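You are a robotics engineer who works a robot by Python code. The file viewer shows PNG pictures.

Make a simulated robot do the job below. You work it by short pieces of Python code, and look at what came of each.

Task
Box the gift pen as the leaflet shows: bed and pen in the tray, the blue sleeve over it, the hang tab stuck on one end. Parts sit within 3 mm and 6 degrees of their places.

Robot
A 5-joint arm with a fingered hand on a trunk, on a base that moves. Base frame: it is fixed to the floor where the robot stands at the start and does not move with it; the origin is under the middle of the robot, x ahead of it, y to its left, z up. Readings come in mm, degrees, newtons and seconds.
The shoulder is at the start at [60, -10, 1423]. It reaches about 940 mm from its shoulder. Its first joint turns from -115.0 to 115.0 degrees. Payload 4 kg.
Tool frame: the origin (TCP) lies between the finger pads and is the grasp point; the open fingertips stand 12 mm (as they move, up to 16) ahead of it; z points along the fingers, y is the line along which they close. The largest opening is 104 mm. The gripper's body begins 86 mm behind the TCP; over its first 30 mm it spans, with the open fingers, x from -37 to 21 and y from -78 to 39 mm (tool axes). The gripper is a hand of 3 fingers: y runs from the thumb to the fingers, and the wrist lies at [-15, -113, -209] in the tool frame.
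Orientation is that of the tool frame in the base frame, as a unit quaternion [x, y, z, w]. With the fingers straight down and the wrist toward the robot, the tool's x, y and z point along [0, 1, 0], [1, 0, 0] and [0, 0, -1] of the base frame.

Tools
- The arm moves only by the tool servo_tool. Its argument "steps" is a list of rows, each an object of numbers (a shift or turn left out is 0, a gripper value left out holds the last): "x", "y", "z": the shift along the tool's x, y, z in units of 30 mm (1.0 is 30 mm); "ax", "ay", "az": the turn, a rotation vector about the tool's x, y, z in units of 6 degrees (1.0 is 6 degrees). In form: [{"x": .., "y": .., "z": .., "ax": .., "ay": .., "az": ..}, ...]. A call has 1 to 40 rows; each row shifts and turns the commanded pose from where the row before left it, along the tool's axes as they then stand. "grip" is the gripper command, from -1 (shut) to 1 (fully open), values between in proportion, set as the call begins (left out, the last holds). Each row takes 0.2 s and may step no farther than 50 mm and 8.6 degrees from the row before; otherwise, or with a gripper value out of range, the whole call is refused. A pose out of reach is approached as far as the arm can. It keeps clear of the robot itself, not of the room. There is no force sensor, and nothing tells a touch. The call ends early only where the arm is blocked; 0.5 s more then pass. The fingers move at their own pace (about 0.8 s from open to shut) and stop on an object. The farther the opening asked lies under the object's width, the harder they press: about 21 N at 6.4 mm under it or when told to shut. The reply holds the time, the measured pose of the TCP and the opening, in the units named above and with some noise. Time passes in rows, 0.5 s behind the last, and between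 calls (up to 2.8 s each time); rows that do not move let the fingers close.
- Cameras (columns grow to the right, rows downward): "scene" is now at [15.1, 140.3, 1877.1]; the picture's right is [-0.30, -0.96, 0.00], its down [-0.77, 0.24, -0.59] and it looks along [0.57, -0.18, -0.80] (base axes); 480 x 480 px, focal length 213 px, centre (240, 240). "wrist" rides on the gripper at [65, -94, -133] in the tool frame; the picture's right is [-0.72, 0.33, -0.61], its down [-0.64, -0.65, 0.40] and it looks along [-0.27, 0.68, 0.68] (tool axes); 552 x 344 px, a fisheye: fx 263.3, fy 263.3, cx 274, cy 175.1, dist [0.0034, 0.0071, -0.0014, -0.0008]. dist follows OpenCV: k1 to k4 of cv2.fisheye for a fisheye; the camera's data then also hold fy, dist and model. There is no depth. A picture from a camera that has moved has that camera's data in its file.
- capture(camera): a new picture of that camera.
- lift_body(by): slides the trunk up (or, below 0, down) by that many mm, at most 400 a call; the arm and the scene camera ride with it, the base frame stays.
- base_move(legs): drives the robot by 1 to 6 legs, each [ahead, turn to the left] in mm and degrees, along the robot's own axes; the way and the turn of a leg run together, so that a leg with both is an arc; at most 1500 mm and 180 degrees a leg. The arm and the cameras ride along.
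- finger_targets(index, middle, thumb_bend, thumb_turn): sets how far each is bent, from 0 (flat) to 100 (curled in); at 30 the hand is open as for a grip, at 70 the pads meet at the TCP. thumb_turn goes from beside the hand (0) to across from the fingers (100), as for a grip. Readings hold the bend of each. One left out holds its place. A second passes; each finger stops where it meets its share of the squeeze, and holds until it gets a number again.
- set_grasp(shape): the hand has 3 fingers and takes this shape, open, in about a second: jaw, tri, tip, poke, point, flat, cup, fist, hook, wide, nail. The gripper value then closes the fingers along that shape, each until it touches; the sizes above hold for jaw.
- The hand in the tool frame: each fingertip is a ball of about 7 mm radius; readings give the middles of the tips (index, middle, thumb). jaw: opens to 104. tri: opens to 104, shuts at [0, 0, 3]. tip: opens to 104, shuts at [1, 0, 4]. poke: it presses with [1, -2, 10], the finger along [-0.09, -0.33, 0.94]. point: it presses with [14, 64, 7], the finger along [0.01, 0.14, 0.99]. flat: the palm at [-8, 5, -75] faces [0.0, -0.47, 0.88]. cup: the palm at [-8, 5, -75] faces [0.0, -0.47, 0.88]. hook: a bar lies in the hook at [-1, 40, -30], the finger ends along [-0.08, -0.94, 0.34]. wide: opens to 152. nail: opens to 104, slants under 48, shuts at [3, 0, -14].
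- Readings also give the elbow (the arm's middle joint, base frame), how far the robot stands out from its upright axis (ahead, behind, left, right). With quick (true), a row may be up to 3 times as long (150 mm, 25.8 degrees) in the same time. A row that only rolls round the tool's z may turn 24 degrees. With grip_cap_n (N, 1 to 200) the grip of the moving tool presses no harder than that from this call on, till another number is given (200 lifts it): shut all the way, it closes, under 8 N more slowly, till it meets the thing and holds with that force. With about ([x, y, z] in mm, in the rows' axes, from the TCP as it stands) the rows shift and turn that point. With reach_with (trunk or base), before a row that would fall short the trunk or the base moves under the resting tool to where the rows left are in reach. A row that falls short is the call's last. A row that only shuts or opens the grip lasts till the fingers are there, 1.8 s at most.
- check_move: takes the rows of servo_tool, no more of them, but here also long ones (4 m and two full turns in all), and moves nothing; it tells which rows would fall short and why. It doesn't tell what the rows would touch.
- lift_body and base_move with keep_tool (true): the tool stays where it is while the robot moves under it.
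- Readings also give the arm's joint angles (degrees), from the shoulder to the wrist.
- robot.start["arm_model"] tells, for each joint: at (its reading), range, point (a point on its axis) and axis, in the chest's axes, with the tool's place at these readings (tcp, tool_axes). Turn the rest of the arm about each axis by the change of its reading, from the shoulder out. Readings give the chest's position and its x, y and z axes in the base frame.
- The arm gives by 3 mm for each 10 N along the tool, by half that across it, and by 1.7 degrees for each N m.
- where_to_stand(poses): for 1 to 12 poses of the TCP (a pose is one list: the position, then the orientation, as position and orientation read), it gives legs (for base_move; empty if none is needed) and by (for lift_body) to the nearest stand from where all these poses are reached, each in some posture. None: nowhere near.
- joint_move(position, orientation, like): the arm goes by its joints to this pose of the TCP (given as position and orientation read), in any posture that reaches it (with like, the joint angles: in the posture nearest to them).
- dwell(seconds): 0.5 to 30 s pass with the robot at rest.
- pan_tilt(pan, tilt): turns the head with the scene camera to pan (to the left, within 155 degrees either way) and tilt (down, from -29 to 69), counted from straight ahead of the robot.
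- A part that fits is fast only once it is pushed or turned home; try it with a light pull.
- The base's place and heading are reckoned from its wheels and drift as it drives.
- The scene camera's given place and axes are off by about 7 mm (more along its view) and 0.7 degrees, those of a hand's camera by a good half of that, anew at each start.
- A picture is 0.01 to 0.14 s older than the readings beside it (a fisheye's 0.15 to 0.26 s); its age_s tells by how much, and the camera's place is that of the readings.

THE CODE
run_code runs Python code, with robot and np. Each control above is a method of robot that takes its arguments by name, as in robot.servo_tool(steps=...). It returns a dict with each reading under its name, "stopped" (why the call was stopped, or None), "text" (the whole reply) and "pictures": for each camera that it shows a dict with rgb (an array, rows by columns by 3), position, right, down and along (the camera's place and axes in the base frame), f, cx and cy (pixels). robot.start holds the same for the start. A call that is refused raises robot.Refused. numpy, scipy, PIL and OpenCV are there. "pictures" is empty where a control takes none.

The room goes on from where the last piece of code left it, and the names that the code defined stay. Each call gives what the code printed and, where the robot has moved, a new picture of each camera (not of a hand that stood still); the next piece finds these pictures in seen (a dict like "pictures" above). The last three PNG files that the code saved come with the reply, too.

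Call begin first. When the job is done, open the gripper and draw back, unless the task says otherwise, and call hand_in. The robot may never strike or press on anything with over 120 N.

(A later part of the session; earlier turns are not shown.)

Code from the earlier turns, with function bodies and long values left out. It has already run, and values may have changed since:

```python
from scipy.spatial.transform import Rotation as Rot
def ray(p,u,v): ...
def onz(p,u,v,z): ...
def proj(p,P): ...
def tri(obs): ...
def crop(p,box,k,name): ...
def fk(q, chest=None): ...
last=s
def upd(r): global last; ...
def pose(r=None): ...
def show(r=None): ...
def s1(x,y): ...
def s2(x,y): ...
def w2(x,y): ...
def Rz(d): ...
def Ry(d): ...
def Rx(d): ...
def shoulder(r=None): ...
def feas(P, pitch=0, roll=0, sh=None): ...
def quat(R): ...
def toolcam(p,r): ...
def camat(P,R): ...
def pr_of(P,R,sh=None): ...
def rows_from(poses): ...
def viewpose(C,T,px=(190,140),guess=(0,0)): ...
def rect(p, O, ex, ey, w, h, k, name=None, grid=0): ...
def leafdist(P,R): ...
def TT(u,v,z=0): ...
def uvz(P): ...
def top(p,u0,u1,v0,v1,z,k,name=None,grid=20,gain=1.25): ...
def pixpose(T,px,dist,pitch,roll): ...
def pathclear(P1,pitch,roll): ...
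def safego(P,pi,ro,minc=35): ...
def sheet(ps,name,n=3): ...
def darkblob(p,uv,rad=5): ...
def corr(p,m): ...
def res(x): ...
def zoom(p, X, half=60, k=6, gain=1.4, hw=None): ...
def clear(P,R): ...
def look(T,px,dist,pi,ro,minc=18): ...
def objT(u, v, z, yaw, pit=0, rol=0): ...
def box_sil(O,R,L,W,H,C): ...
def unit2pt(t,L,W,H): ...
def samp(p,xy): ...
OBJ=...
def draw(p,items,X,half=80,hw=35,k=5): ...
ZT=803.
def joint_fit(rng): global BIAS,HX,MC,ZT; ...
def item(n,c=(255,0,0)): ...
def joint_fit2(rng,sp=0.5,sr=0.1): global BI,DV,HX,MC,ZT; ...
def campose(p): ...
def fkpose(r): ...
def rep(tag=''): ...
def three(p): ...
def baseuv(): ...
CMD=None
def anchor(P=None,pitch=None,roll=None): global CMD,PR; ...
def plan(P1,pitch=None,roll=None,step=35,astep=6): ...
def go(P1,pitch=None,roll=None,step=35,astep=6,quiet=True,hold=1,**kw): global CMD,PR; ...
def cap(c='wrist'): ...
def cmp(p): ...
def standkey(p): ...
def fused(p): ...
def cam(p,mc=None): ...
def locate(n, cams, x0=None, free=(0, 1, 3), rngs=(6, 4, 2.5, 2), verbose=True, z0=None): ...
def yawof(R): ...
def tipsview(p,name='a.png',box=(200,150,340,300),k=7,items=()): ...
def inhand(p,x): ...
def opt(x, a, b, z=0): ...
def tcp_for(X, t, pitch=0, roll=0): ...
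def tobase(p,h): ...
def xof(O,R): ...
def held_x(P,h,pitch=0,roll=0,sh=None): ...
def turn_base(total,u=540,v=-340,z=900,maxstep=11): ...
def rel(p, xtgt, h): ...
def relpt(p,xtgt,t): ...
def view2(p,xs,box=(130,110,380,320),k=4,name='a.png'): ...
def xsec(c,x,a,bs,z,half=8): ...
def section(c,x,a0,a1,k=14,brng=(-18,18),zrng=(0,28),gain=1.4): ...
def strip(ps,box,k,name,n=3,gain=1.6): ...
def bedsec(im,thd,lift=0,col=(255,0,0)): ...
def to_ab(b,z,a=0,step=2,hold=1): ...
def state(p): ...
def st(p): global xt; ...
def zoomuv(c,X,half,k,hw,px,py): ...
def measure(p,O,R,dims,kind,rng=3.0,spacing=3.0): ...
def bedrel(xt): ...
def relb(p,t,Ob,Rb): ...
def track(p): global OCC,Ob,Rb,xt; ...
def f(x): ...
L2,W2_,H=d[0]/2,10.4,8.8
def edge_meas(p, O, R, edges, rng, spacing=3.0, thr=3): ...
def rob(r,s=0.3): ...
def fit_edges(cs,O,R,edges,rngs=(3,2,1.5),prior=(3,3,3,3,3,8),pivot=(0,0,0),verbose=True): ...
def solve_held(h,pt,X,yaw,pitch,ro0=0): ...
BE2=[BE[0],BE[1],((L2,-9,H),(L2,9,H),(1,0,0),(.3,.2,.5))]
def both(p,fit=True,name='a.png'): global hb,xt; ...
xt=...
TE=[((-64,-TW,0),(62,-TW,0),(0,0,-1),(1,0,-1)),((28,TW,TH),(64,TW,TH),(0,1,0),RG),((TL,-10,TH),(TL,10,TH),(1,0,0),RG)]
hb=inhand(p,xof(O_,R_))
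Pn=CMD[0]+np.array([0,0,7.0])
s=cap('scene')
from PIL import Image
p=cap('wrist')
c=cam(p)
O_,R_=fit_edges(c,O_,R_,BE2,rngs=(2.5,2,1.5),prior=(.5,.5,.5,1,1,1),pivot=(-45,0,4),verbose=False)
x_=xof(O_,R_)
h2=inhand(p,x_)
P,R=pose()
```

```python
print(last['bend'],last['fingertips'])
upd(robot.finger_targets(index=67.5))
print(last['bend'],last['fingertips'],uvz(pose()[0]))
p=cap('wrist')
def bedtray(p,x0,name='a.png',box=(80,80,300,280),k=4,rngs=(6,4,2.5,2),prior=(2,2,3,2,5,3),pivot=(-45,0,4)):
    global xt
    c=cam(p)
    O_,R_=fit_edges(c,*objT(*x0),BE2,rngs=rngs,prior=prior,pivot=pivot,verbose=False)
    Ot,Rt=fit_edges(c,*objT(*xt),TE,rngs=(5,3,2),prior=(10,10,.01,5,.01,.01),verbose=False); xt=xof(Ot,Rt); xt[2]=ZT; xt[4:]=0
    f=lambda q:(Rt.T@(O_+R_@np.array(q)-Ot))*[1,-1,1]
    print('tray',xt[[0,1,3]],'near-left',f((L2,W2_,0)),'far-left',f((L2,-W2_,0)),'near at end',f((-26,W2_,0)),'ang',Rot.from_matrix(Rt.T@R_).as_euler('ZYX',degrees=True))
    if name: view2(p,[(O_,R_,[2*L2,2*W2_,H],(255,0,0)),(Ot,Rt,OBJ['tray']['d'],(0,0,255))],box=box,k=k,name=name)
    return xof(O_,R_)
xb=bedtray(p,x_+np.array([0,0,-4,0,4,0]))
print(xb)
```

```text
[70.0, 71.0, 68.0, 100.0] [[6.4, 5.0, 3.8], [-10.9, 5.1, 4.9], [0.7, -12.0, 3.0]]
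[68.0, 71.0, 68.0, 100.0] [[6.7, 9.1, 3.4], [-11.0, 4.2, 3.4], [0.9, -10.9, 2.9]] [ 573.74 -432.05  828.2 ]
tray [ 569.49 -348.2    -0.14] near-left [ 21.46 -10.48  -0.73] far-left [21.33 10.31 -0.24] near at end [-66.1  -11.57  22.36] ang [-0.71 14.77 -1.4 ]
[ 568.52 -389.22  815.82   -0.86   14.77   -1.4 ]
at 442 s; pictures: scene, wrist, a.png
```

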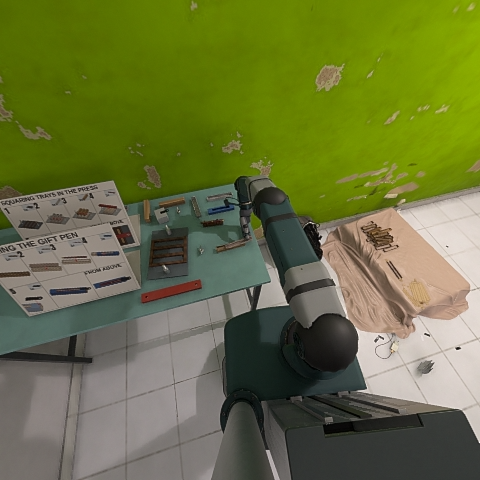

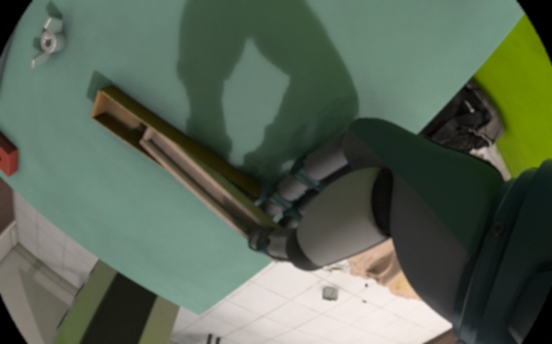

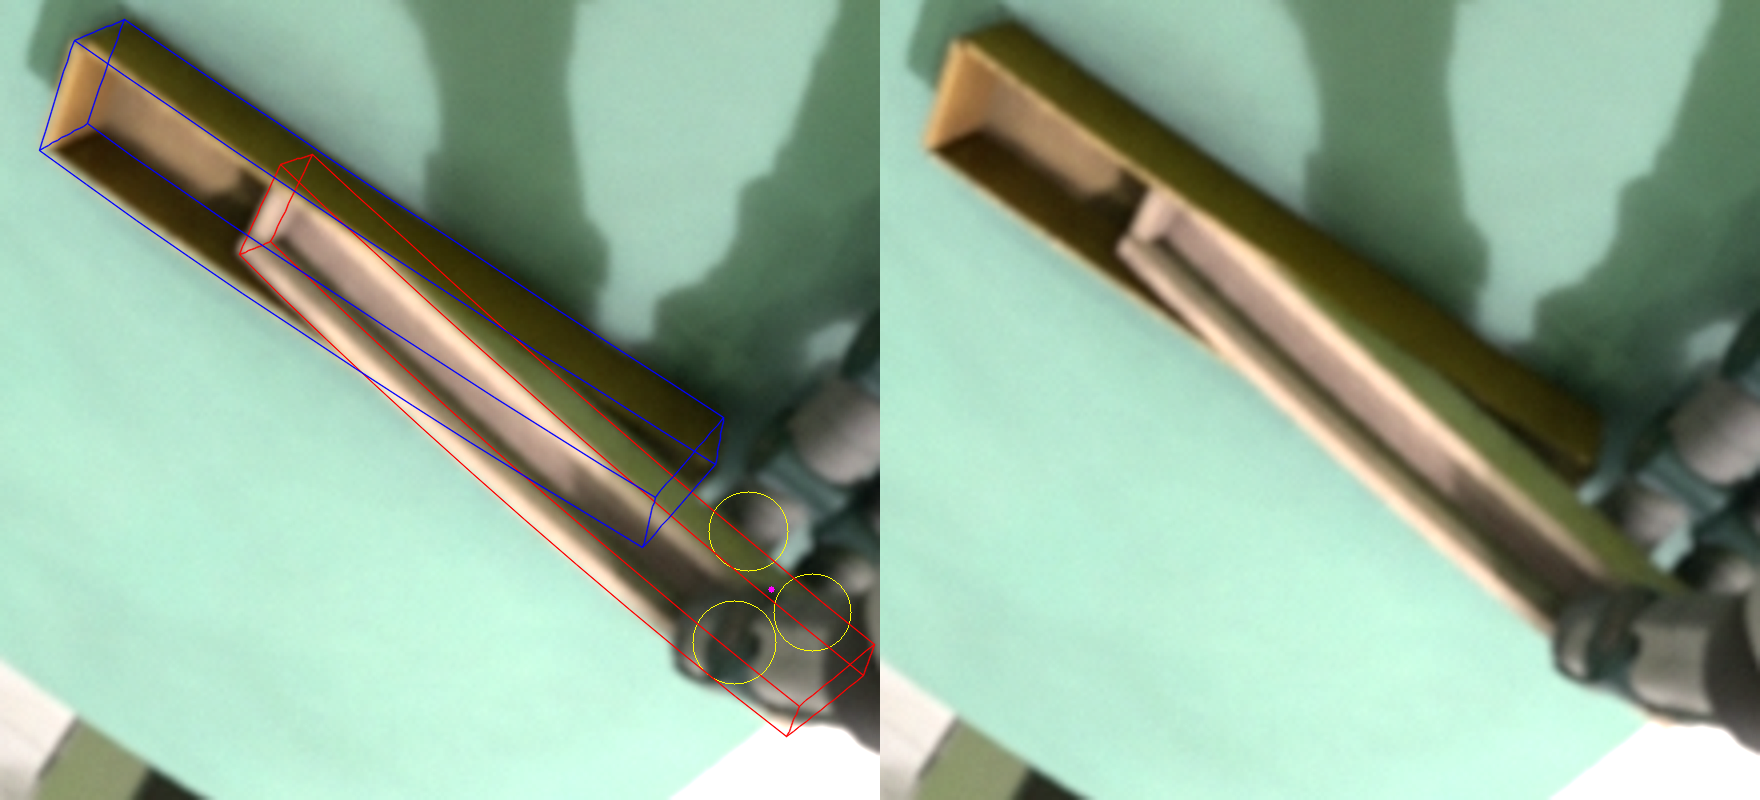

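```python
upd(robot.finger_targets(thumb_bend=58))
print(last['bend'],last['fingertips'],uvz(pose()[0]))
p=cap('wrist')
xb=bedtray(p,xb,rngs=(3,2.5,2),box=(80,80,300,300))
print(xb)
```

```text
[68.0, 71.0, 63.0, 100.0] [[6.7, 9.1, 3.4], [-11.0, 4.2, 3.4], [1.9, -16.8, 2.6]] [ 573.07 -432.82  829.1 ]
tray [ 569.47 -347.36   -0.41] near-left [ 20.85 -10.61  -0.29] far-left [20.71 10.17  0.58] near at end [-66.49 -12.19  23.6 ] ang [-1.03 15.3  -2.47]
[ 567.82 -388.83  817.02   -1.45   15.3    -2.47]
at 443 s; pictures: scene, wrist, a.png
```

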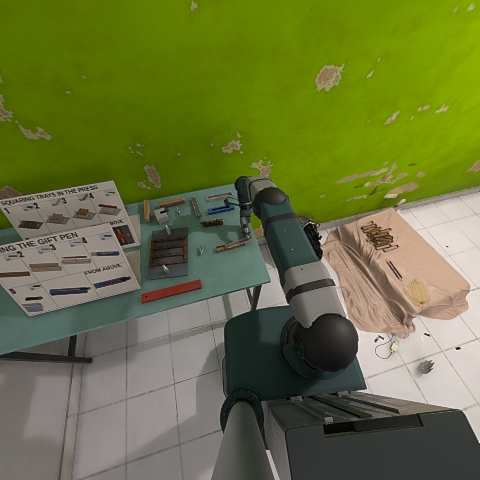

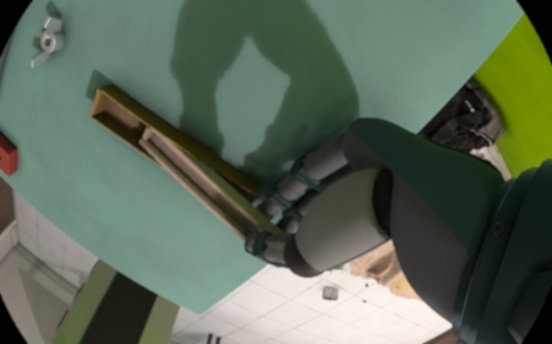

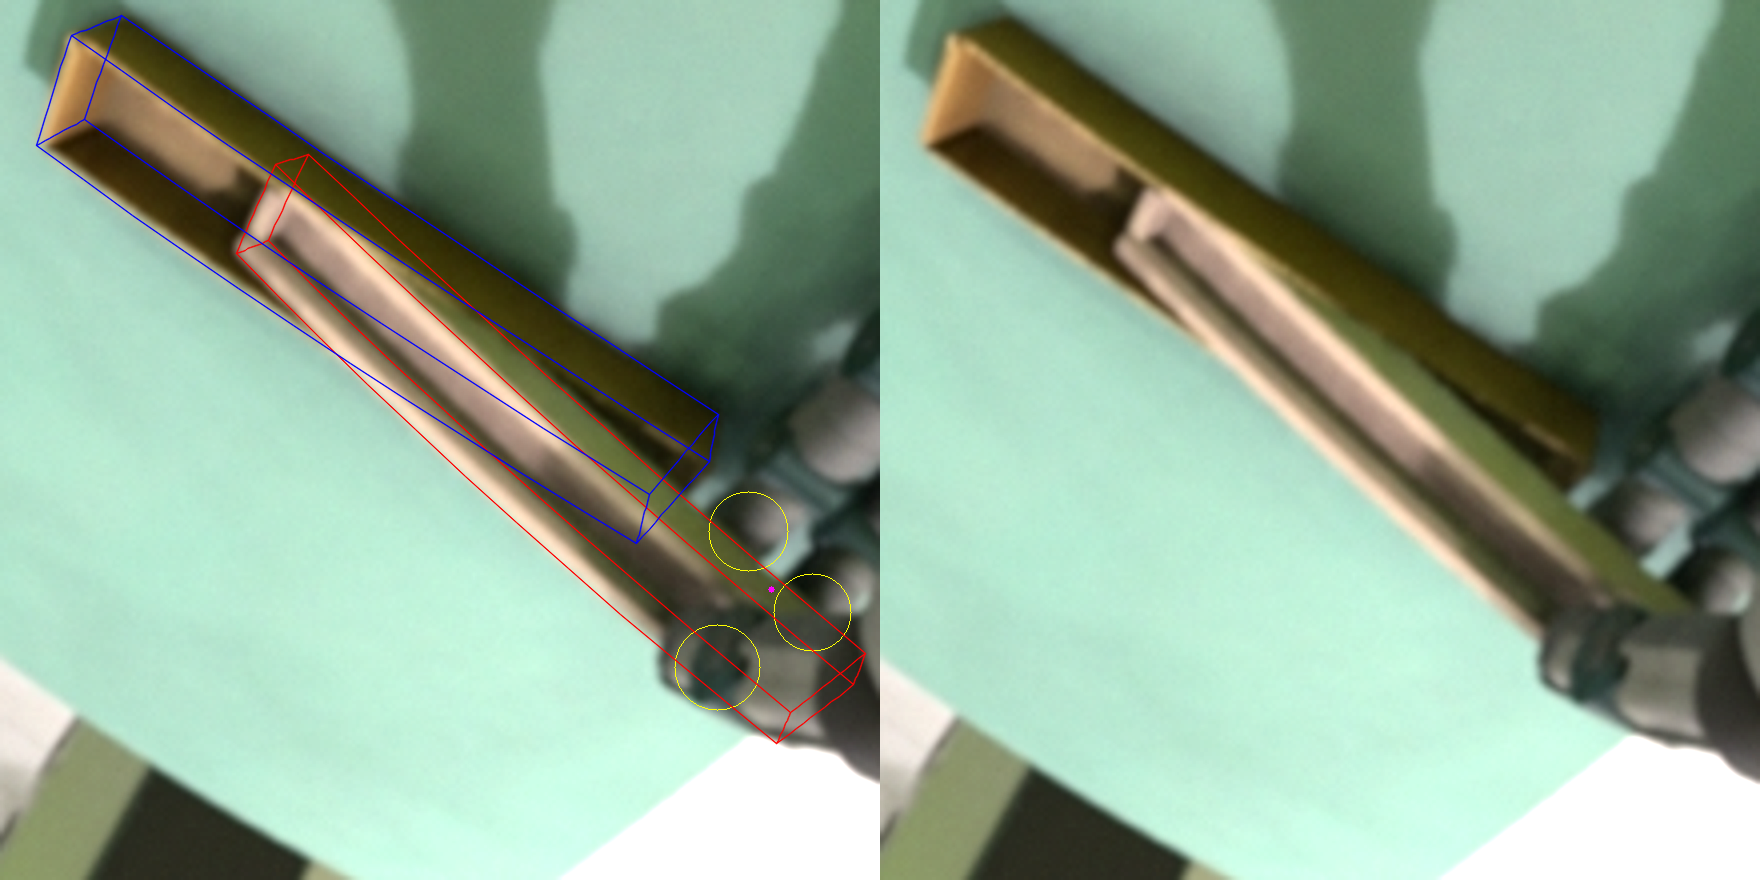

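```python
upd(robot.finger_targets(thumb_bend=52))
print(last['bend'],last['fingertips'],uvz(pose()[0]))
tm=np.array([-11.0,4.2,3.4])
X0=CMD[0]+CMD[1]@tm; print(uvz(X0))
# first half
for k,(dp,dz,du) in enumerate([(4,1.5,.5),(8,5,1.5)]):
    pit=69.5-dp
    X=X0+TT(du,0,-dz)-TT(0,0,0)
    go(tcp_for(X,tm,pit,PR[1]),pitch=pit,step=2,astep=2,hold=1)
upd(robot.dwell(seconds=0.5))
print(uvz(pose()[0]),uvz(CMD[0]),last['fingertips'])
p=cap('wrist')
xb=bedtray(p,xb+np.array([0,0,-2,0,-2,0]),rngs=(4,3,2.5,2),box=(80,80,300,300))
print(xb)
```

```text
[68.0, 71.0, 55.0, 100.0] [[6.7, 9.1, 3.4], [-11.0, 4.2, 3.4], [-2.1, -33.2, 2.6]] [ 573.07 -432.82  829.1 ]
[ 570.06 -446.48  824.61]
[ 575.67 -433.51  824.4 ] [ 574.16 -435.55  824.51] [[5.6, 10.2, 4.1], [-11.3, 4.7, 4.1], [-2.1, -33.2, 2.6]]
tray [ 569.54 -347.2    -0.63] near-left [22.05 -9.36  0.91] far-left [22.   11.41  1.87] near at end [-66.69 -10.44  18.93] ang [-0.69 11.48 -2.72]
[ 569.34 -388.44  814.08   -1.33   11.48   -2.72]
at 447 s; pictures: scene, wrist, a.png
```

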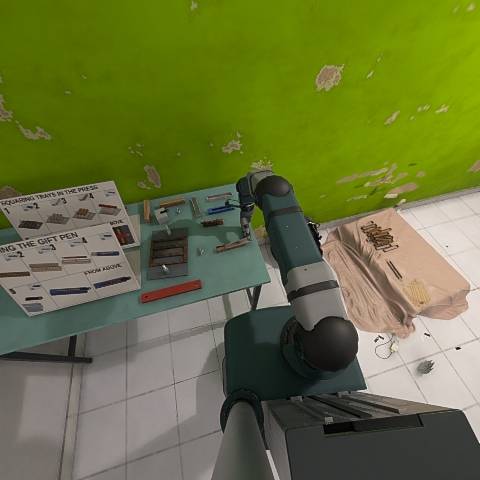

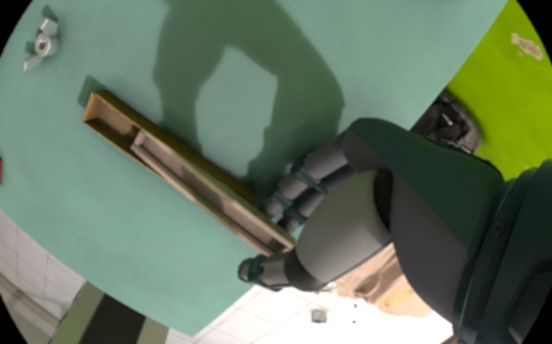

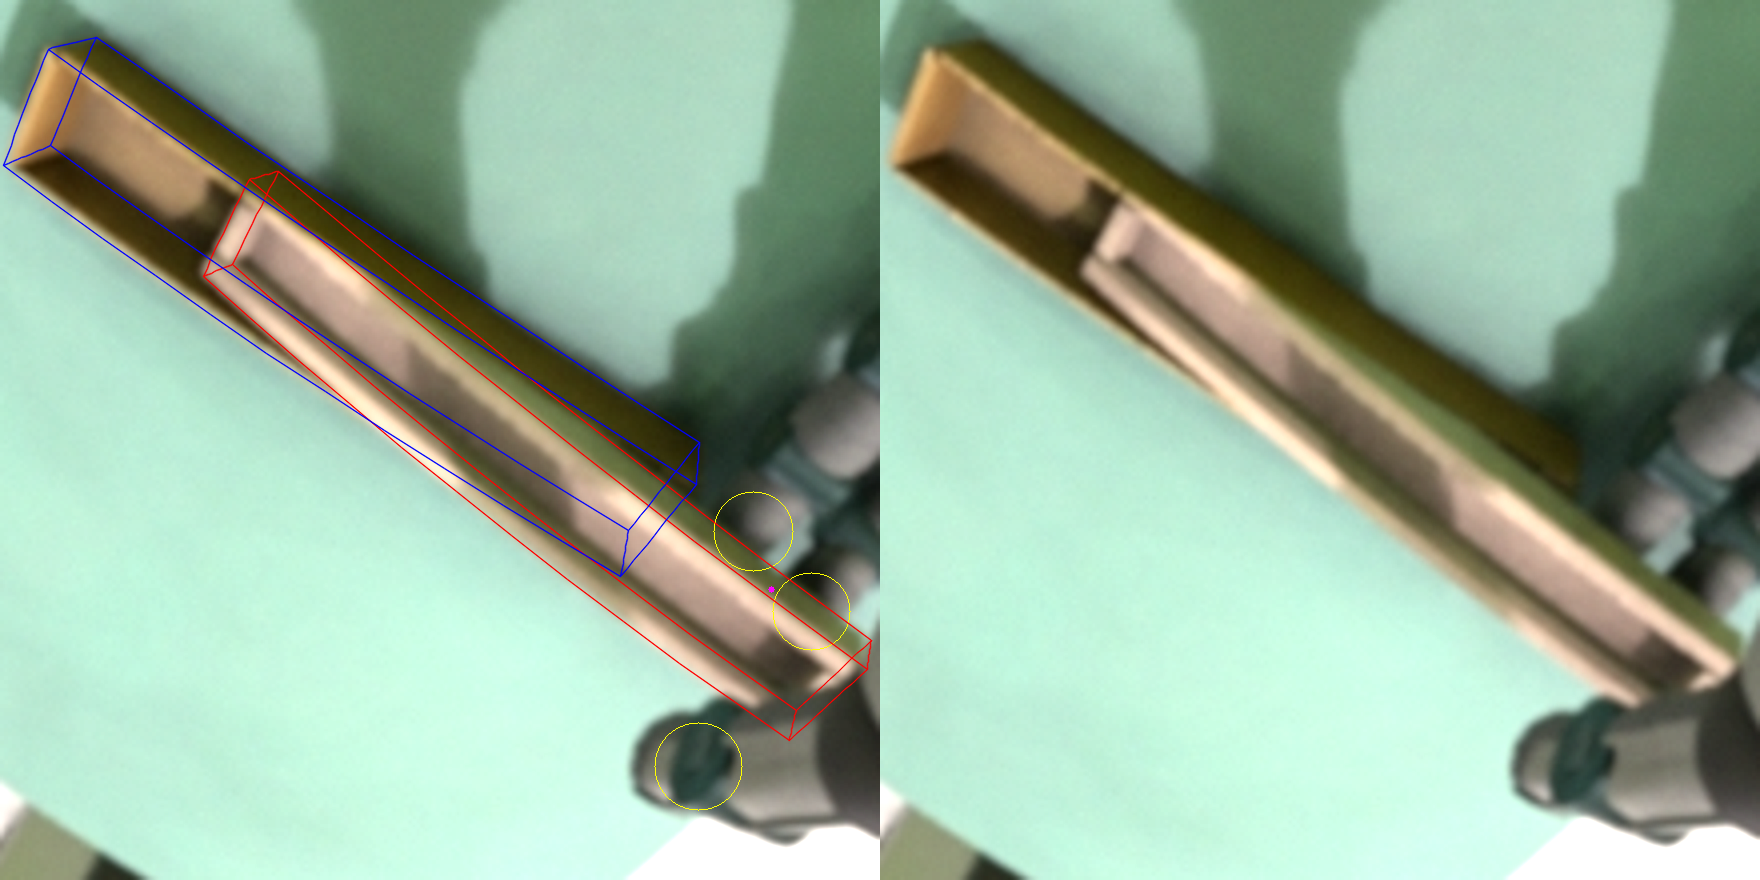

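```python
for k,(dp,dz,du) in enumerate([(11,8,2.0),(13,11.3,2.3)]):
    pit=69.5-dp
    X=X0+TT(du,0,-dz)-TT(0,0,0)
    go(tcp_for(X,tm,pit,PR[1]),pitch=pit,step=2,astep=2,hold=1)
upd(robot.dwell(seconds=0.5))
print(uvz(pose()[0]),uvz(CMD[0]),last['fingertips'])
p=cap('wrist')
xb=bedtray(p,xb+np.array([0,0,-2,0,-2,2]),rngs=(4,3,2.5,2),box=(70,80,300,300))
print(xb)
```

```text
[ 577.14 -433.56  819.  ] [ 574.52 -435.52  818.35] [[5.6, 10.2, 4.1], [-10.8, 2.6, 4.5], [-2.1, -33.2, 2.6]]
tray [ 569.76 -347.96   -0.51] near-left [24.26 -9.59  1.08] far-left [24.12 11.19  1.77] near at end [-65.06 -10.69  15.97] ang [-0.71  9.46 -1.92]
[ 569.43 -387.44  811.88   -1.22    9.46   -1.92]
at 449 s; pictures: scene, wrist, a.png
```

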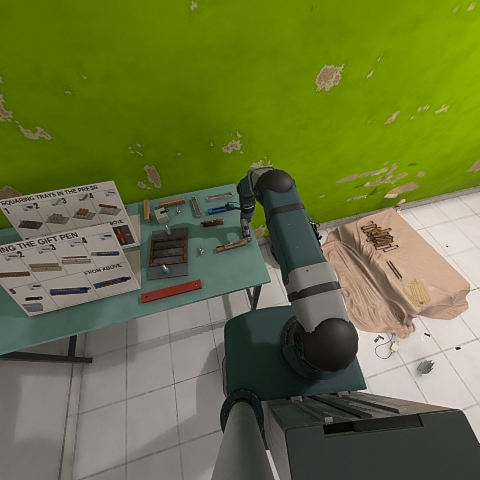

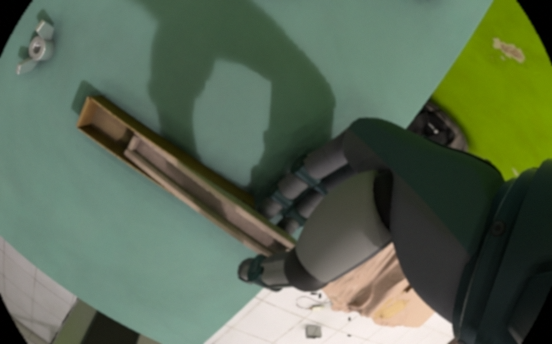

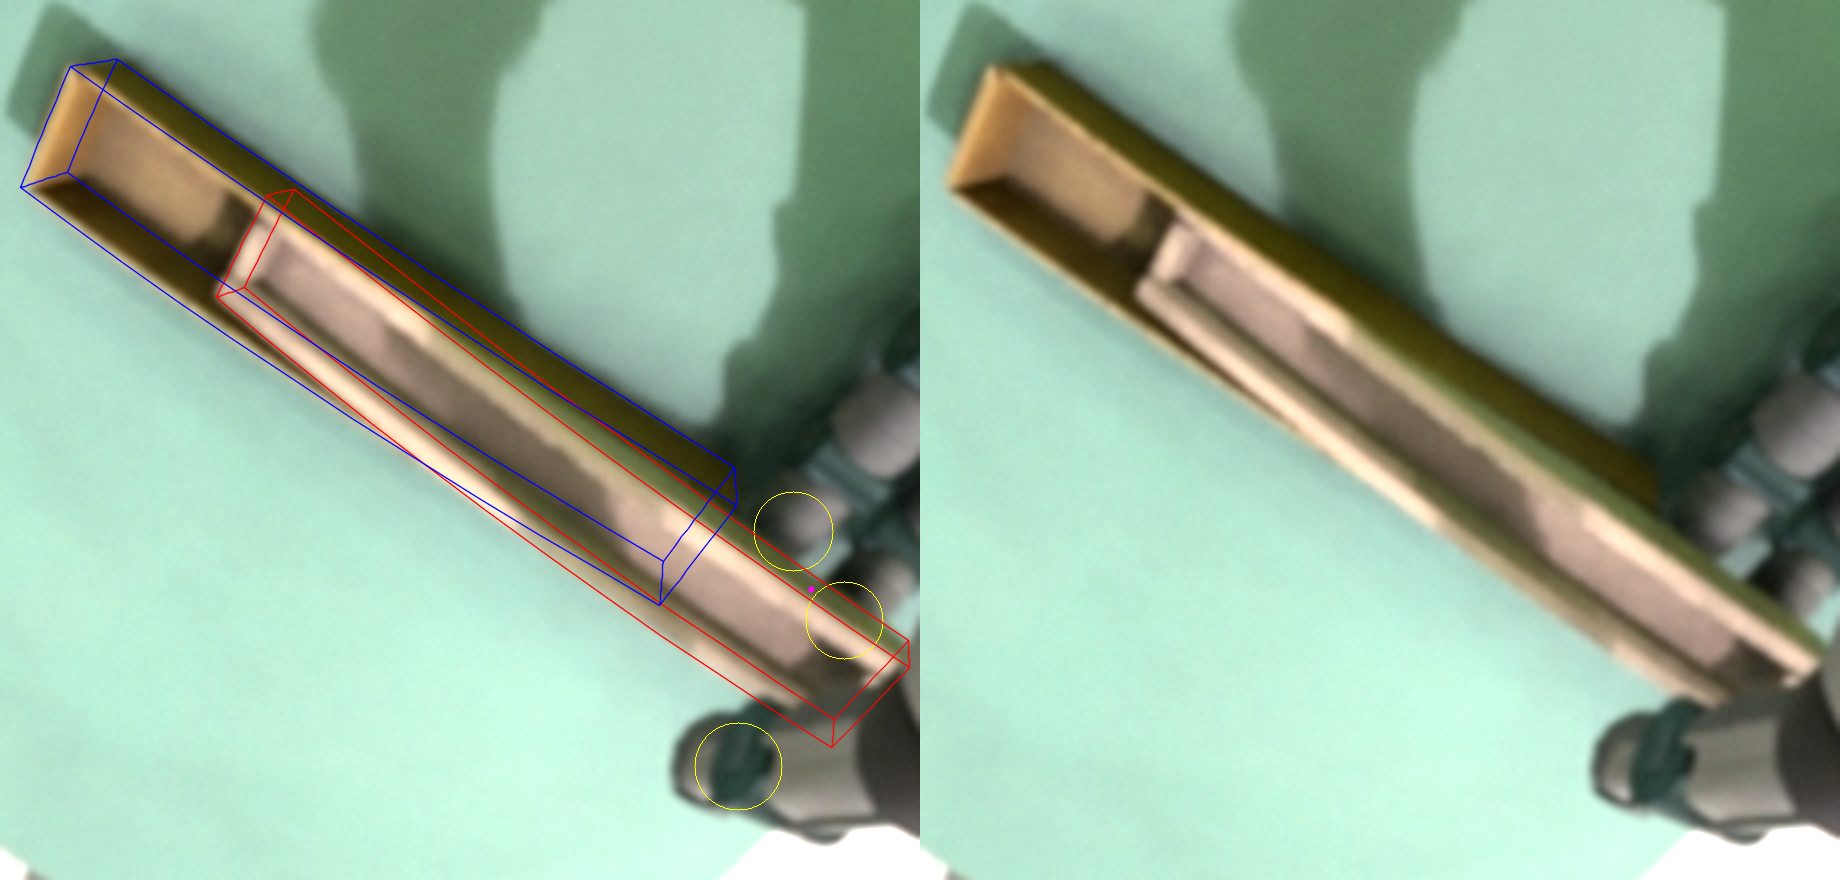

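```python
X=X0+TT(10,0,-11.3)-TT(0,0,0)
go(tcp_for(X,tm,53,PR[1]),pitch=53,step=3,astep=2,hold=1)
X=X0+TT(22,0,-9.5)-TT(0,0,0)
go(tcp_for(X,tm,52,PR[1]),pitch=52,step=6,astep=2,hold=2)
print(uvz(pose()[0]),uvz(CMD[0]),last['fingertips'])
p=cap('wrist')
xb=bedtray(p,xb+np.array([0,0,0,0,0,1]),rngs=(4,3,2.5,2),box=(50,80,300,320))
print(xb)
```

```text
[ 594.32 -434.01  821.7 ] [ 593.79 -435.49  820.25] [[5.6, 10.2, 4.1], [-11.8, 4.3, 4.0], [-2.1, -33.2, 2.6]]
tray [ 570.17 -347.84    0.29] near-left [ 24.14 -10.2    0.75] far-left [23.94 10.59  1.39] near at end [-65.33 -11.51  14.71] ang [-0.84  8.86 -1.79]
[ 569.63 -387.58  810.86   -0.55    8.86   -1.79]
at 451 s; pictures: scene, wrist, a.png
```

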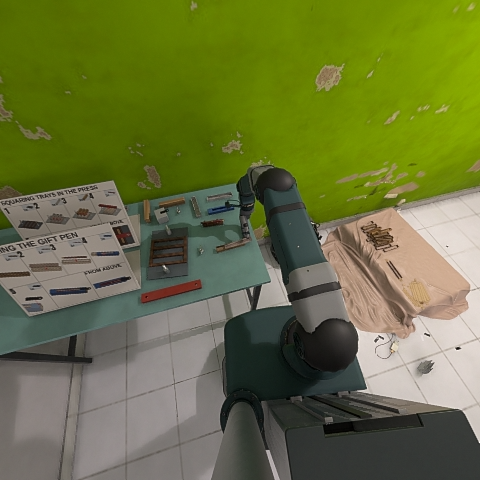

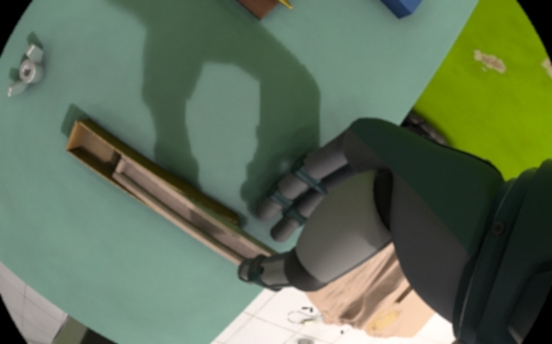

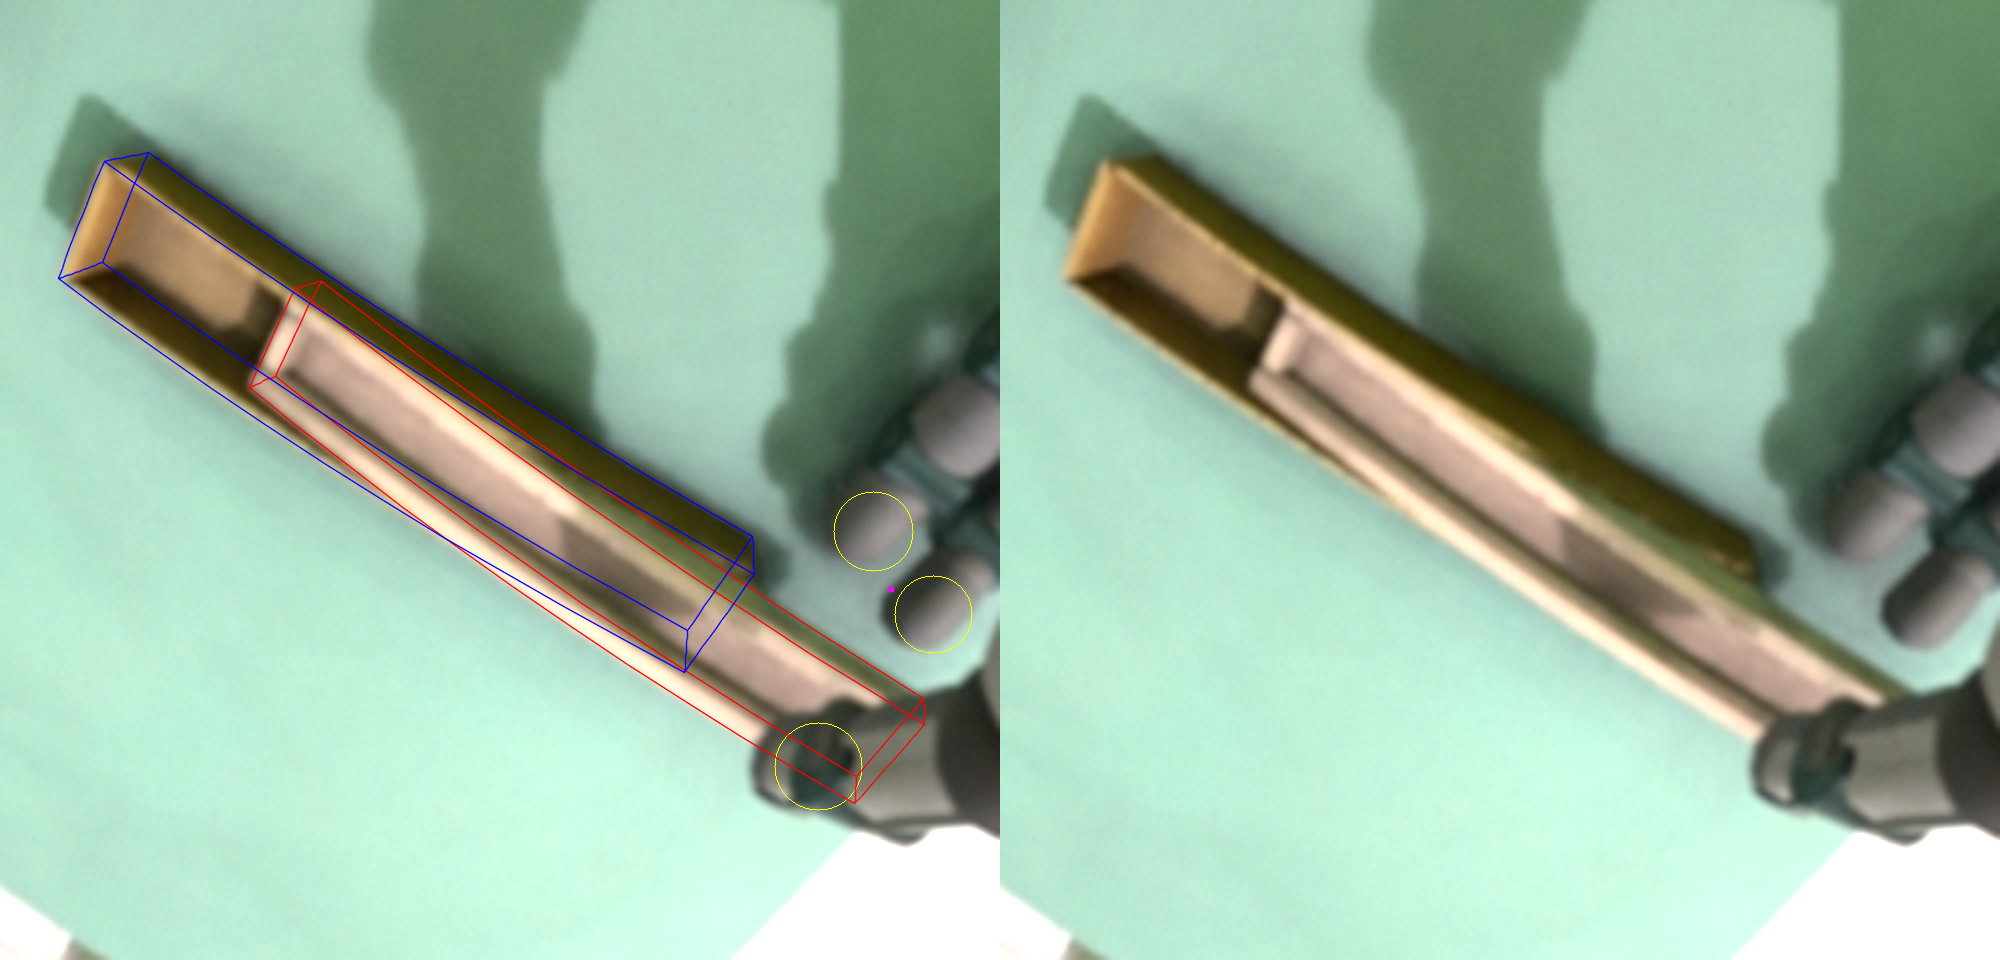

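```python
P=CMD[0]
go(P+TT(8,0,10)-TT(0,0,0),step=8)
go(P+TT(10,0,70)-TT(0,0,0),step=20)
go(TT(580,-450,900),pitch=0,roll=0,step=20)
upd(robot.set_grasp(shape='poke'))
upd(robot.dwell(seconds=1.5))
print(last['fingertips'],last['bend'])
go(TT(572,-470,870),step=20,hold=3)
p=cap('wrist')
xb=bedtray(p,xb,rngs=(4,3,2.5,2),box=(60,60,330,300),k=3)
print(xb,uvz(pose()[0]))
```

```text
[[1.5, 0.3, 3.0], [-9.3, -4.4, -47.4], [4.9, -2.5, -41.0]] [71.0, 93.0, 100.0, 100.0]
tray [ 572.91 -347.83    3.84] near-left [ 25.3  -10.12  -0.62] far-left [23.69 10.62 -0.88] near at end [-63.54 -16.81  15.64] ang [-4.31 10.34  0.73]
[ 571.   -386.88  810.68   -0.47   10.34    0.73] [ 571.77 -467.06  870.9 ]
at 460 s; pictures: scene, wrist, a.png
```

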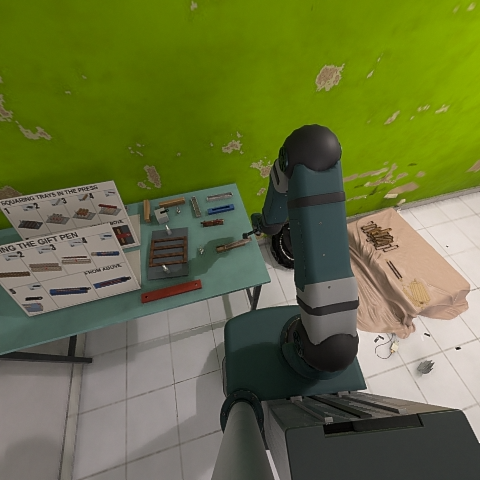

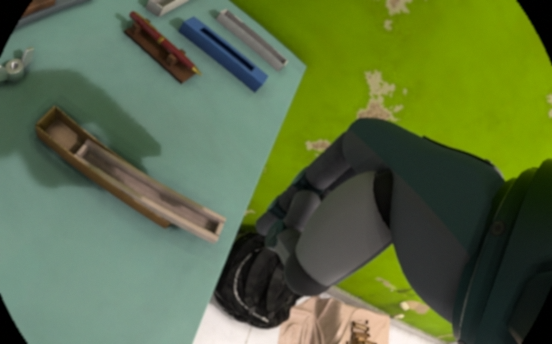

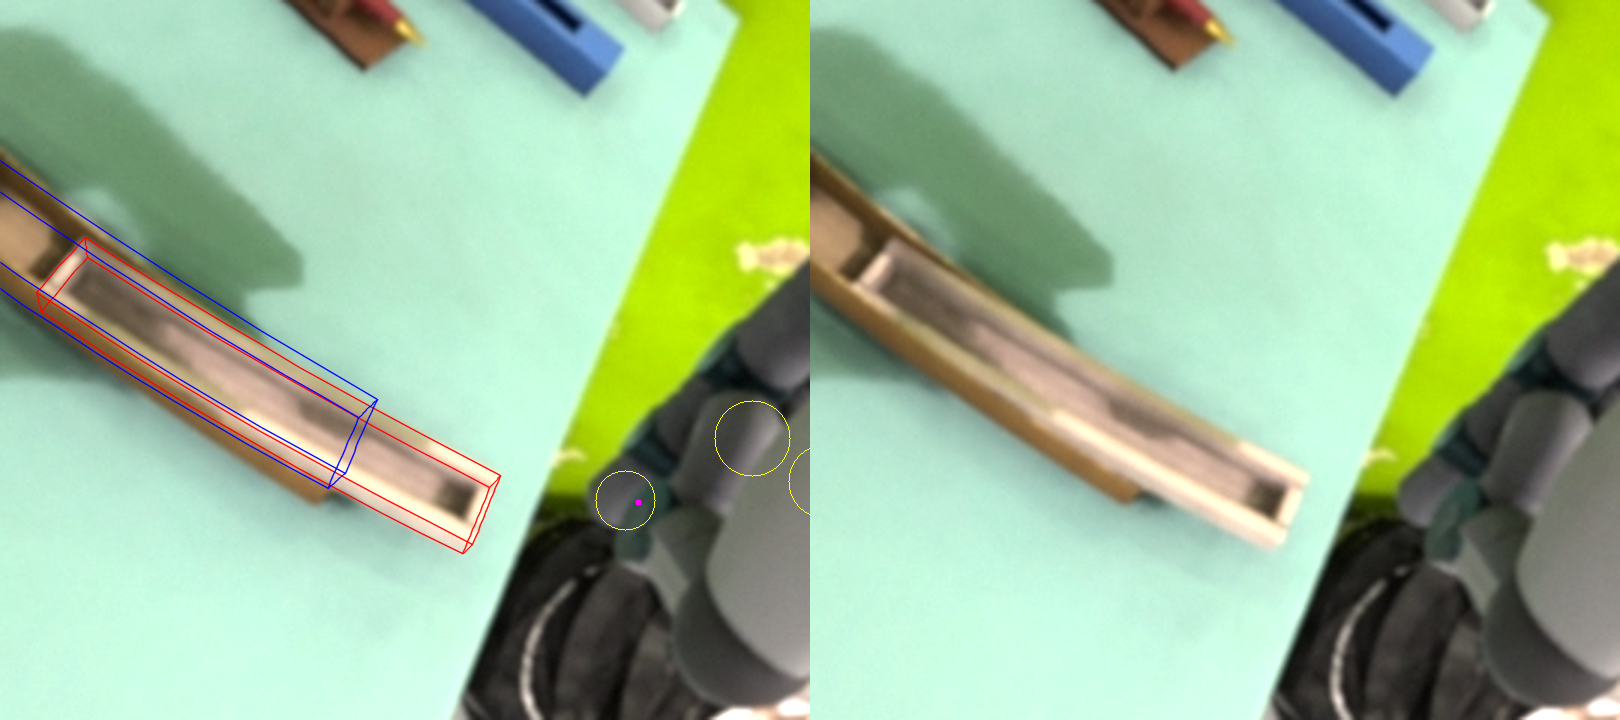

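```python
xt=np.array([570.2,-347.8,ZT,0,0,0])
tp=np.array([2.0,0.3,3.0])
def tipgo(u,v,z,pitch=0,roll=0,**kw):
    return go(tcp_for(TT(u,v,z),tp,pitch,roll),pitch=pitch,roll=roll,**kw)
tipgo(570.3,-468,840,step=15)
tipgo(570.3,-466,823.5,step=8,hold=3)
p0=cap('wrist'); print(uvz(fused(p0)[0]+fused(p0)[1]@tp))
tipgo(570.3,-447,823.5,step=3,hold=3)
p1=cap('wrist'); print(uvz(fused(p1)[0]+fused(p1)[1]@tp))
a=top(cam(p0),530,610,-480,-270,ZT+15,5,'a.png')
b=top(cam(p1),530,610,-480,-270,ZT+15,5,'b.png')
```

```text
[ 571.25 -464.02  823.69]
[ 571.53 -444.67  823.96]
at 464 s; pictures: scene, wrist, a.png, b.png
```

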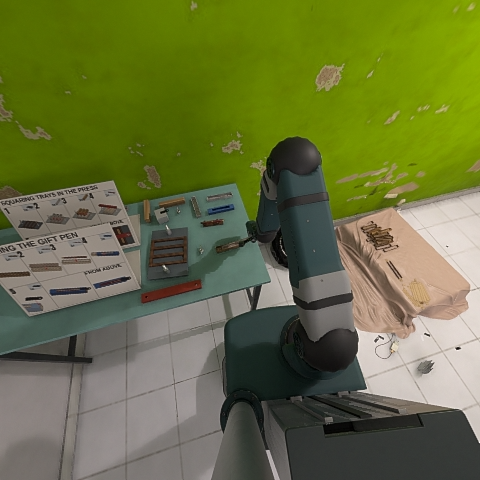

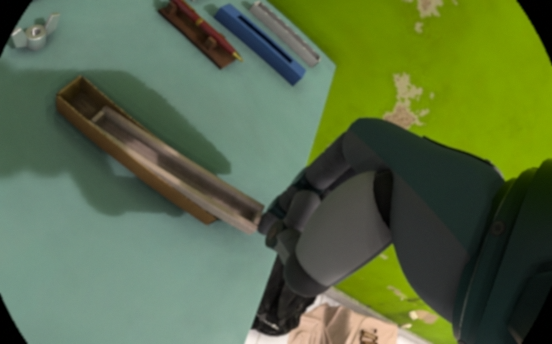

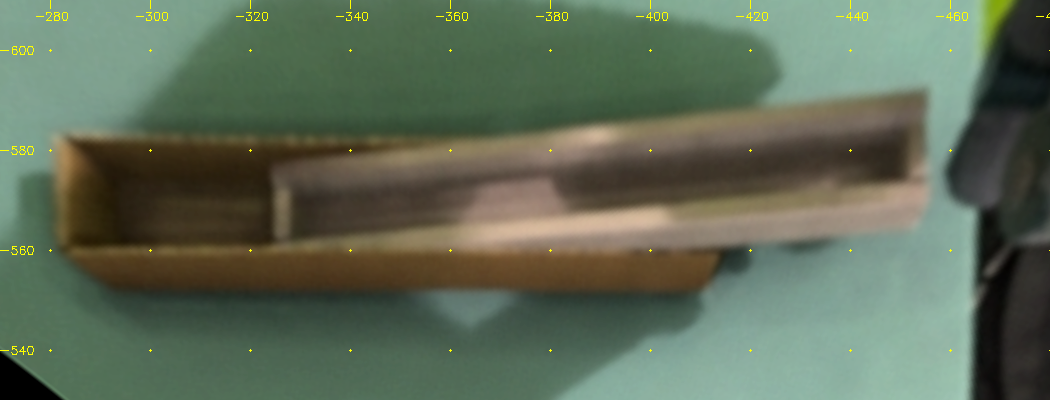

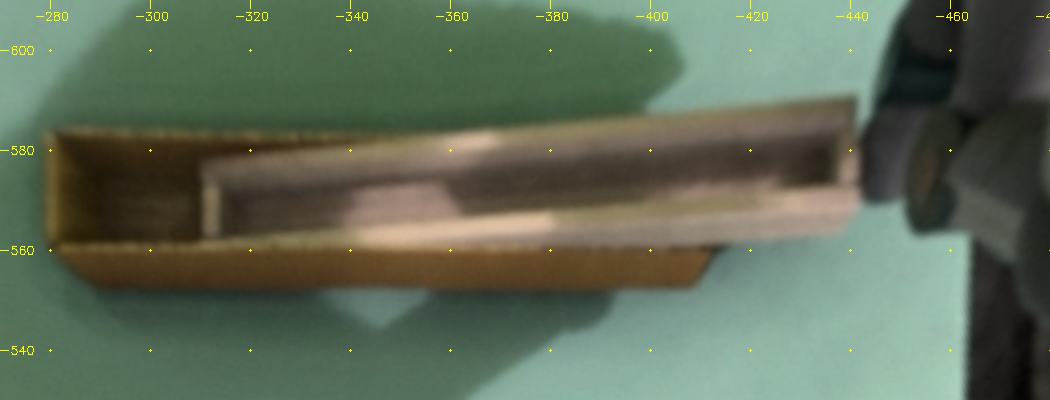

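```python
tipgo(570.3,-427,822.5,step=3,hold=3)
p0=cap('wrist'); print(uvz(fused(p0)[0]+fused(p0)[1]@tp))
a=top(cam(p0),530,610,-480,-270,ZT+15,5,'a.png')
tipgo(570.3,-421,822.5,step=1,hold=4)
p1=cap('wrist'); print(uvz(fused(p1)[0]+fused(p1)[1]@tp))
b=top(cam(p1),530,610,-480,-270,ZT+15,5,'b.png')
```

```text
[ 570.59 -424.57  822.56]
[ 571.64 -419.1   822.58]
at 468 s; pictures: scene, wrist, a.png, b.png
```

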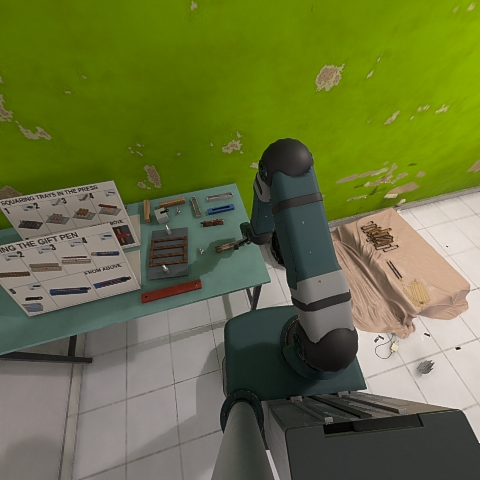

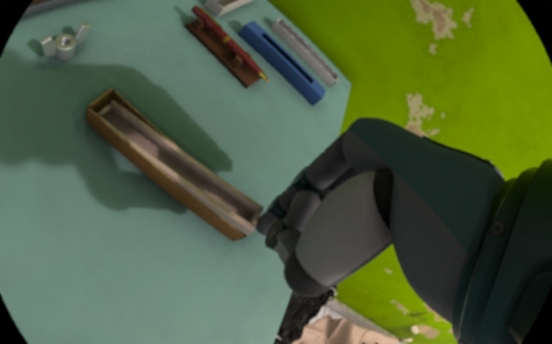

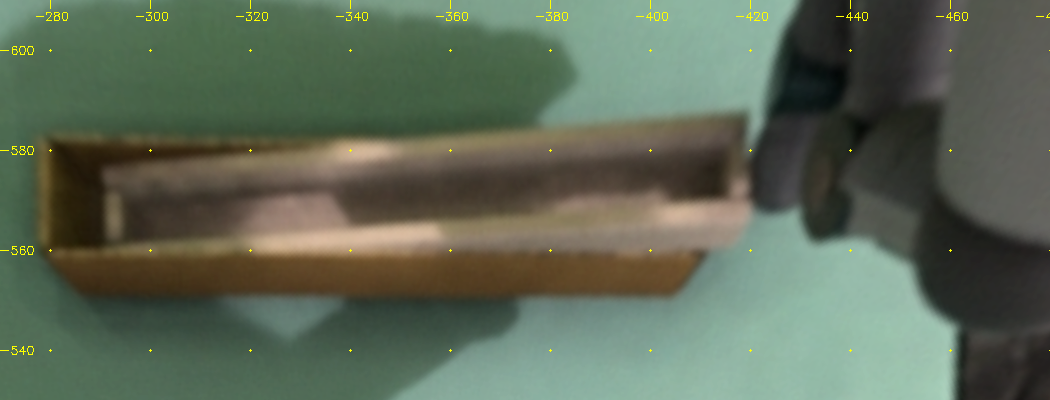

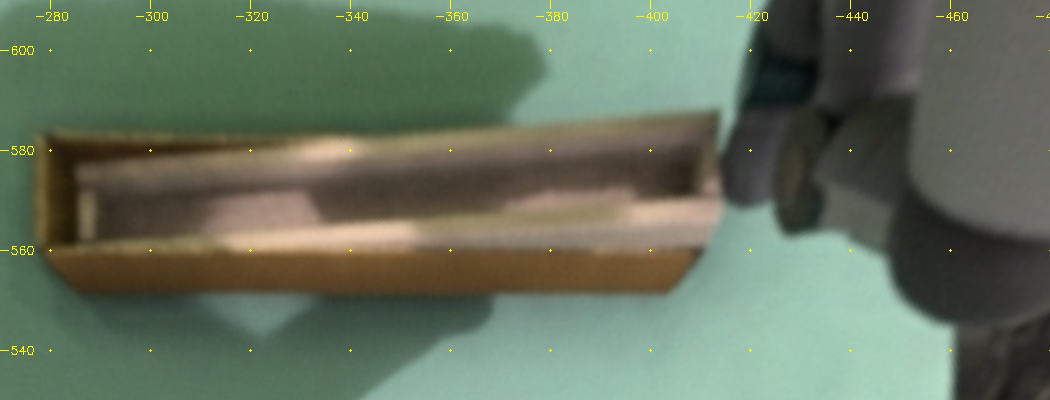

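```python
tipgo(570.3,-418,822.5,step=.7,hold=4)
p0=cap('wrist'); print(uvz(fused(p0)[0]+fused(p0)[1]@tp))
a=top(cam(p0),530,610,-480,-270,ZT+15,5,'a.png')
tipgo(570.3,-424,822.5,step=3,hold=4)
p1=cap('wrist'); print(uvz(fused(p1)[0]+fused(p1)[1]@tp))
b=top(cam(p1),530,610,-480,-270,ZT+15,5,'b.png')
```

```text
[ 571.21 -416.11  823.53]
[ 571.41 -421.32  822.92]
at 471 s; pictures: scene, wrist, a.png, b.png
```

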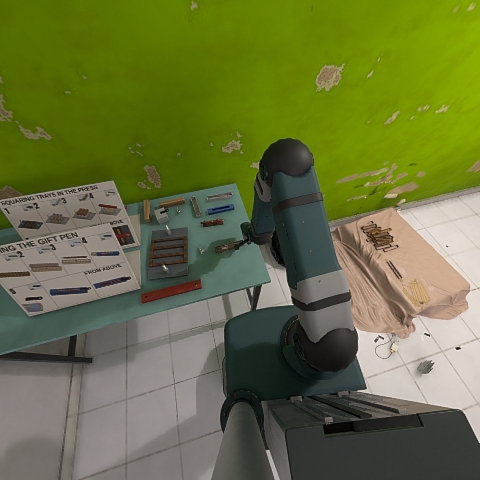

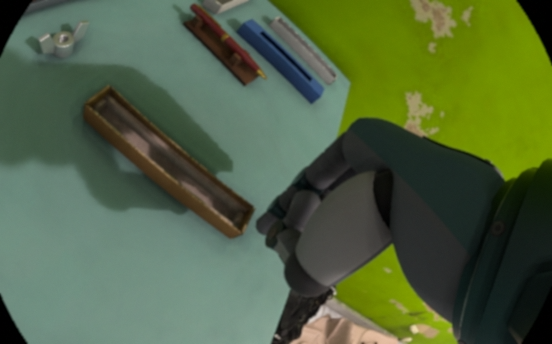

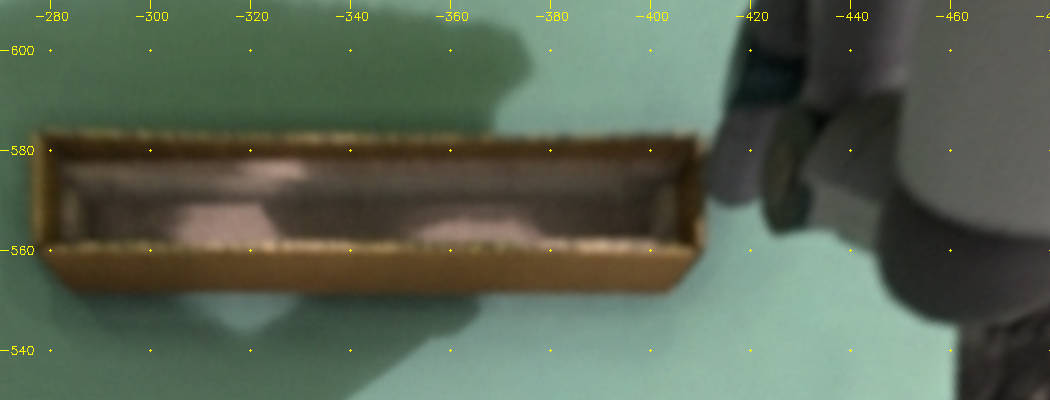

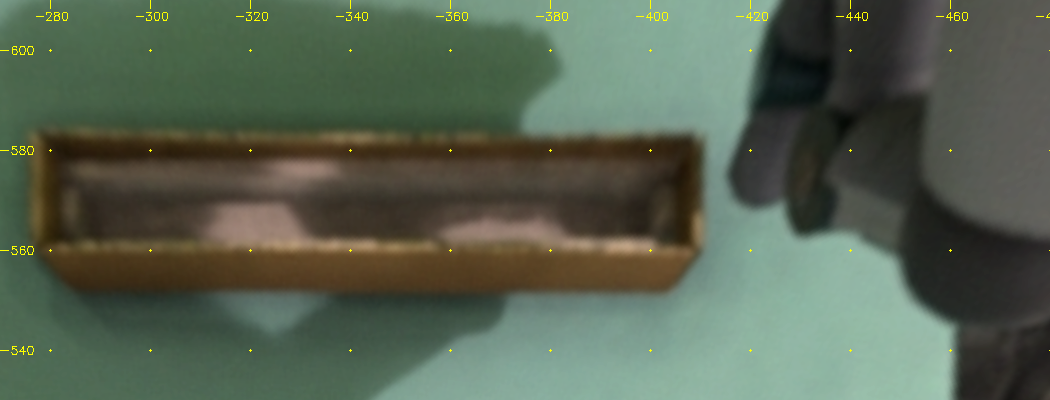

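```python
tipgo(570.3,-430,870,step=20)
go(TT(640,-400,870),pitch=15,step=25,hold=3)
p=cap('wrist'); c=cam(p)
xt=locate('tray',[c],x0=[571.5,-343.5,ZT,0,0,0]); print(xt)
top(c,530,610,-430,-260,ZT+10,7,'a.png')
```

```text
tray [ 570.46 -343.58  799.84   -0.34    0.      0.  ] n 126 mad 0.36
[ 570.46 -343.58  799.84   -0.34    0.      0.  ]
at 474 s; pictures: scene, wrist, a.png
```

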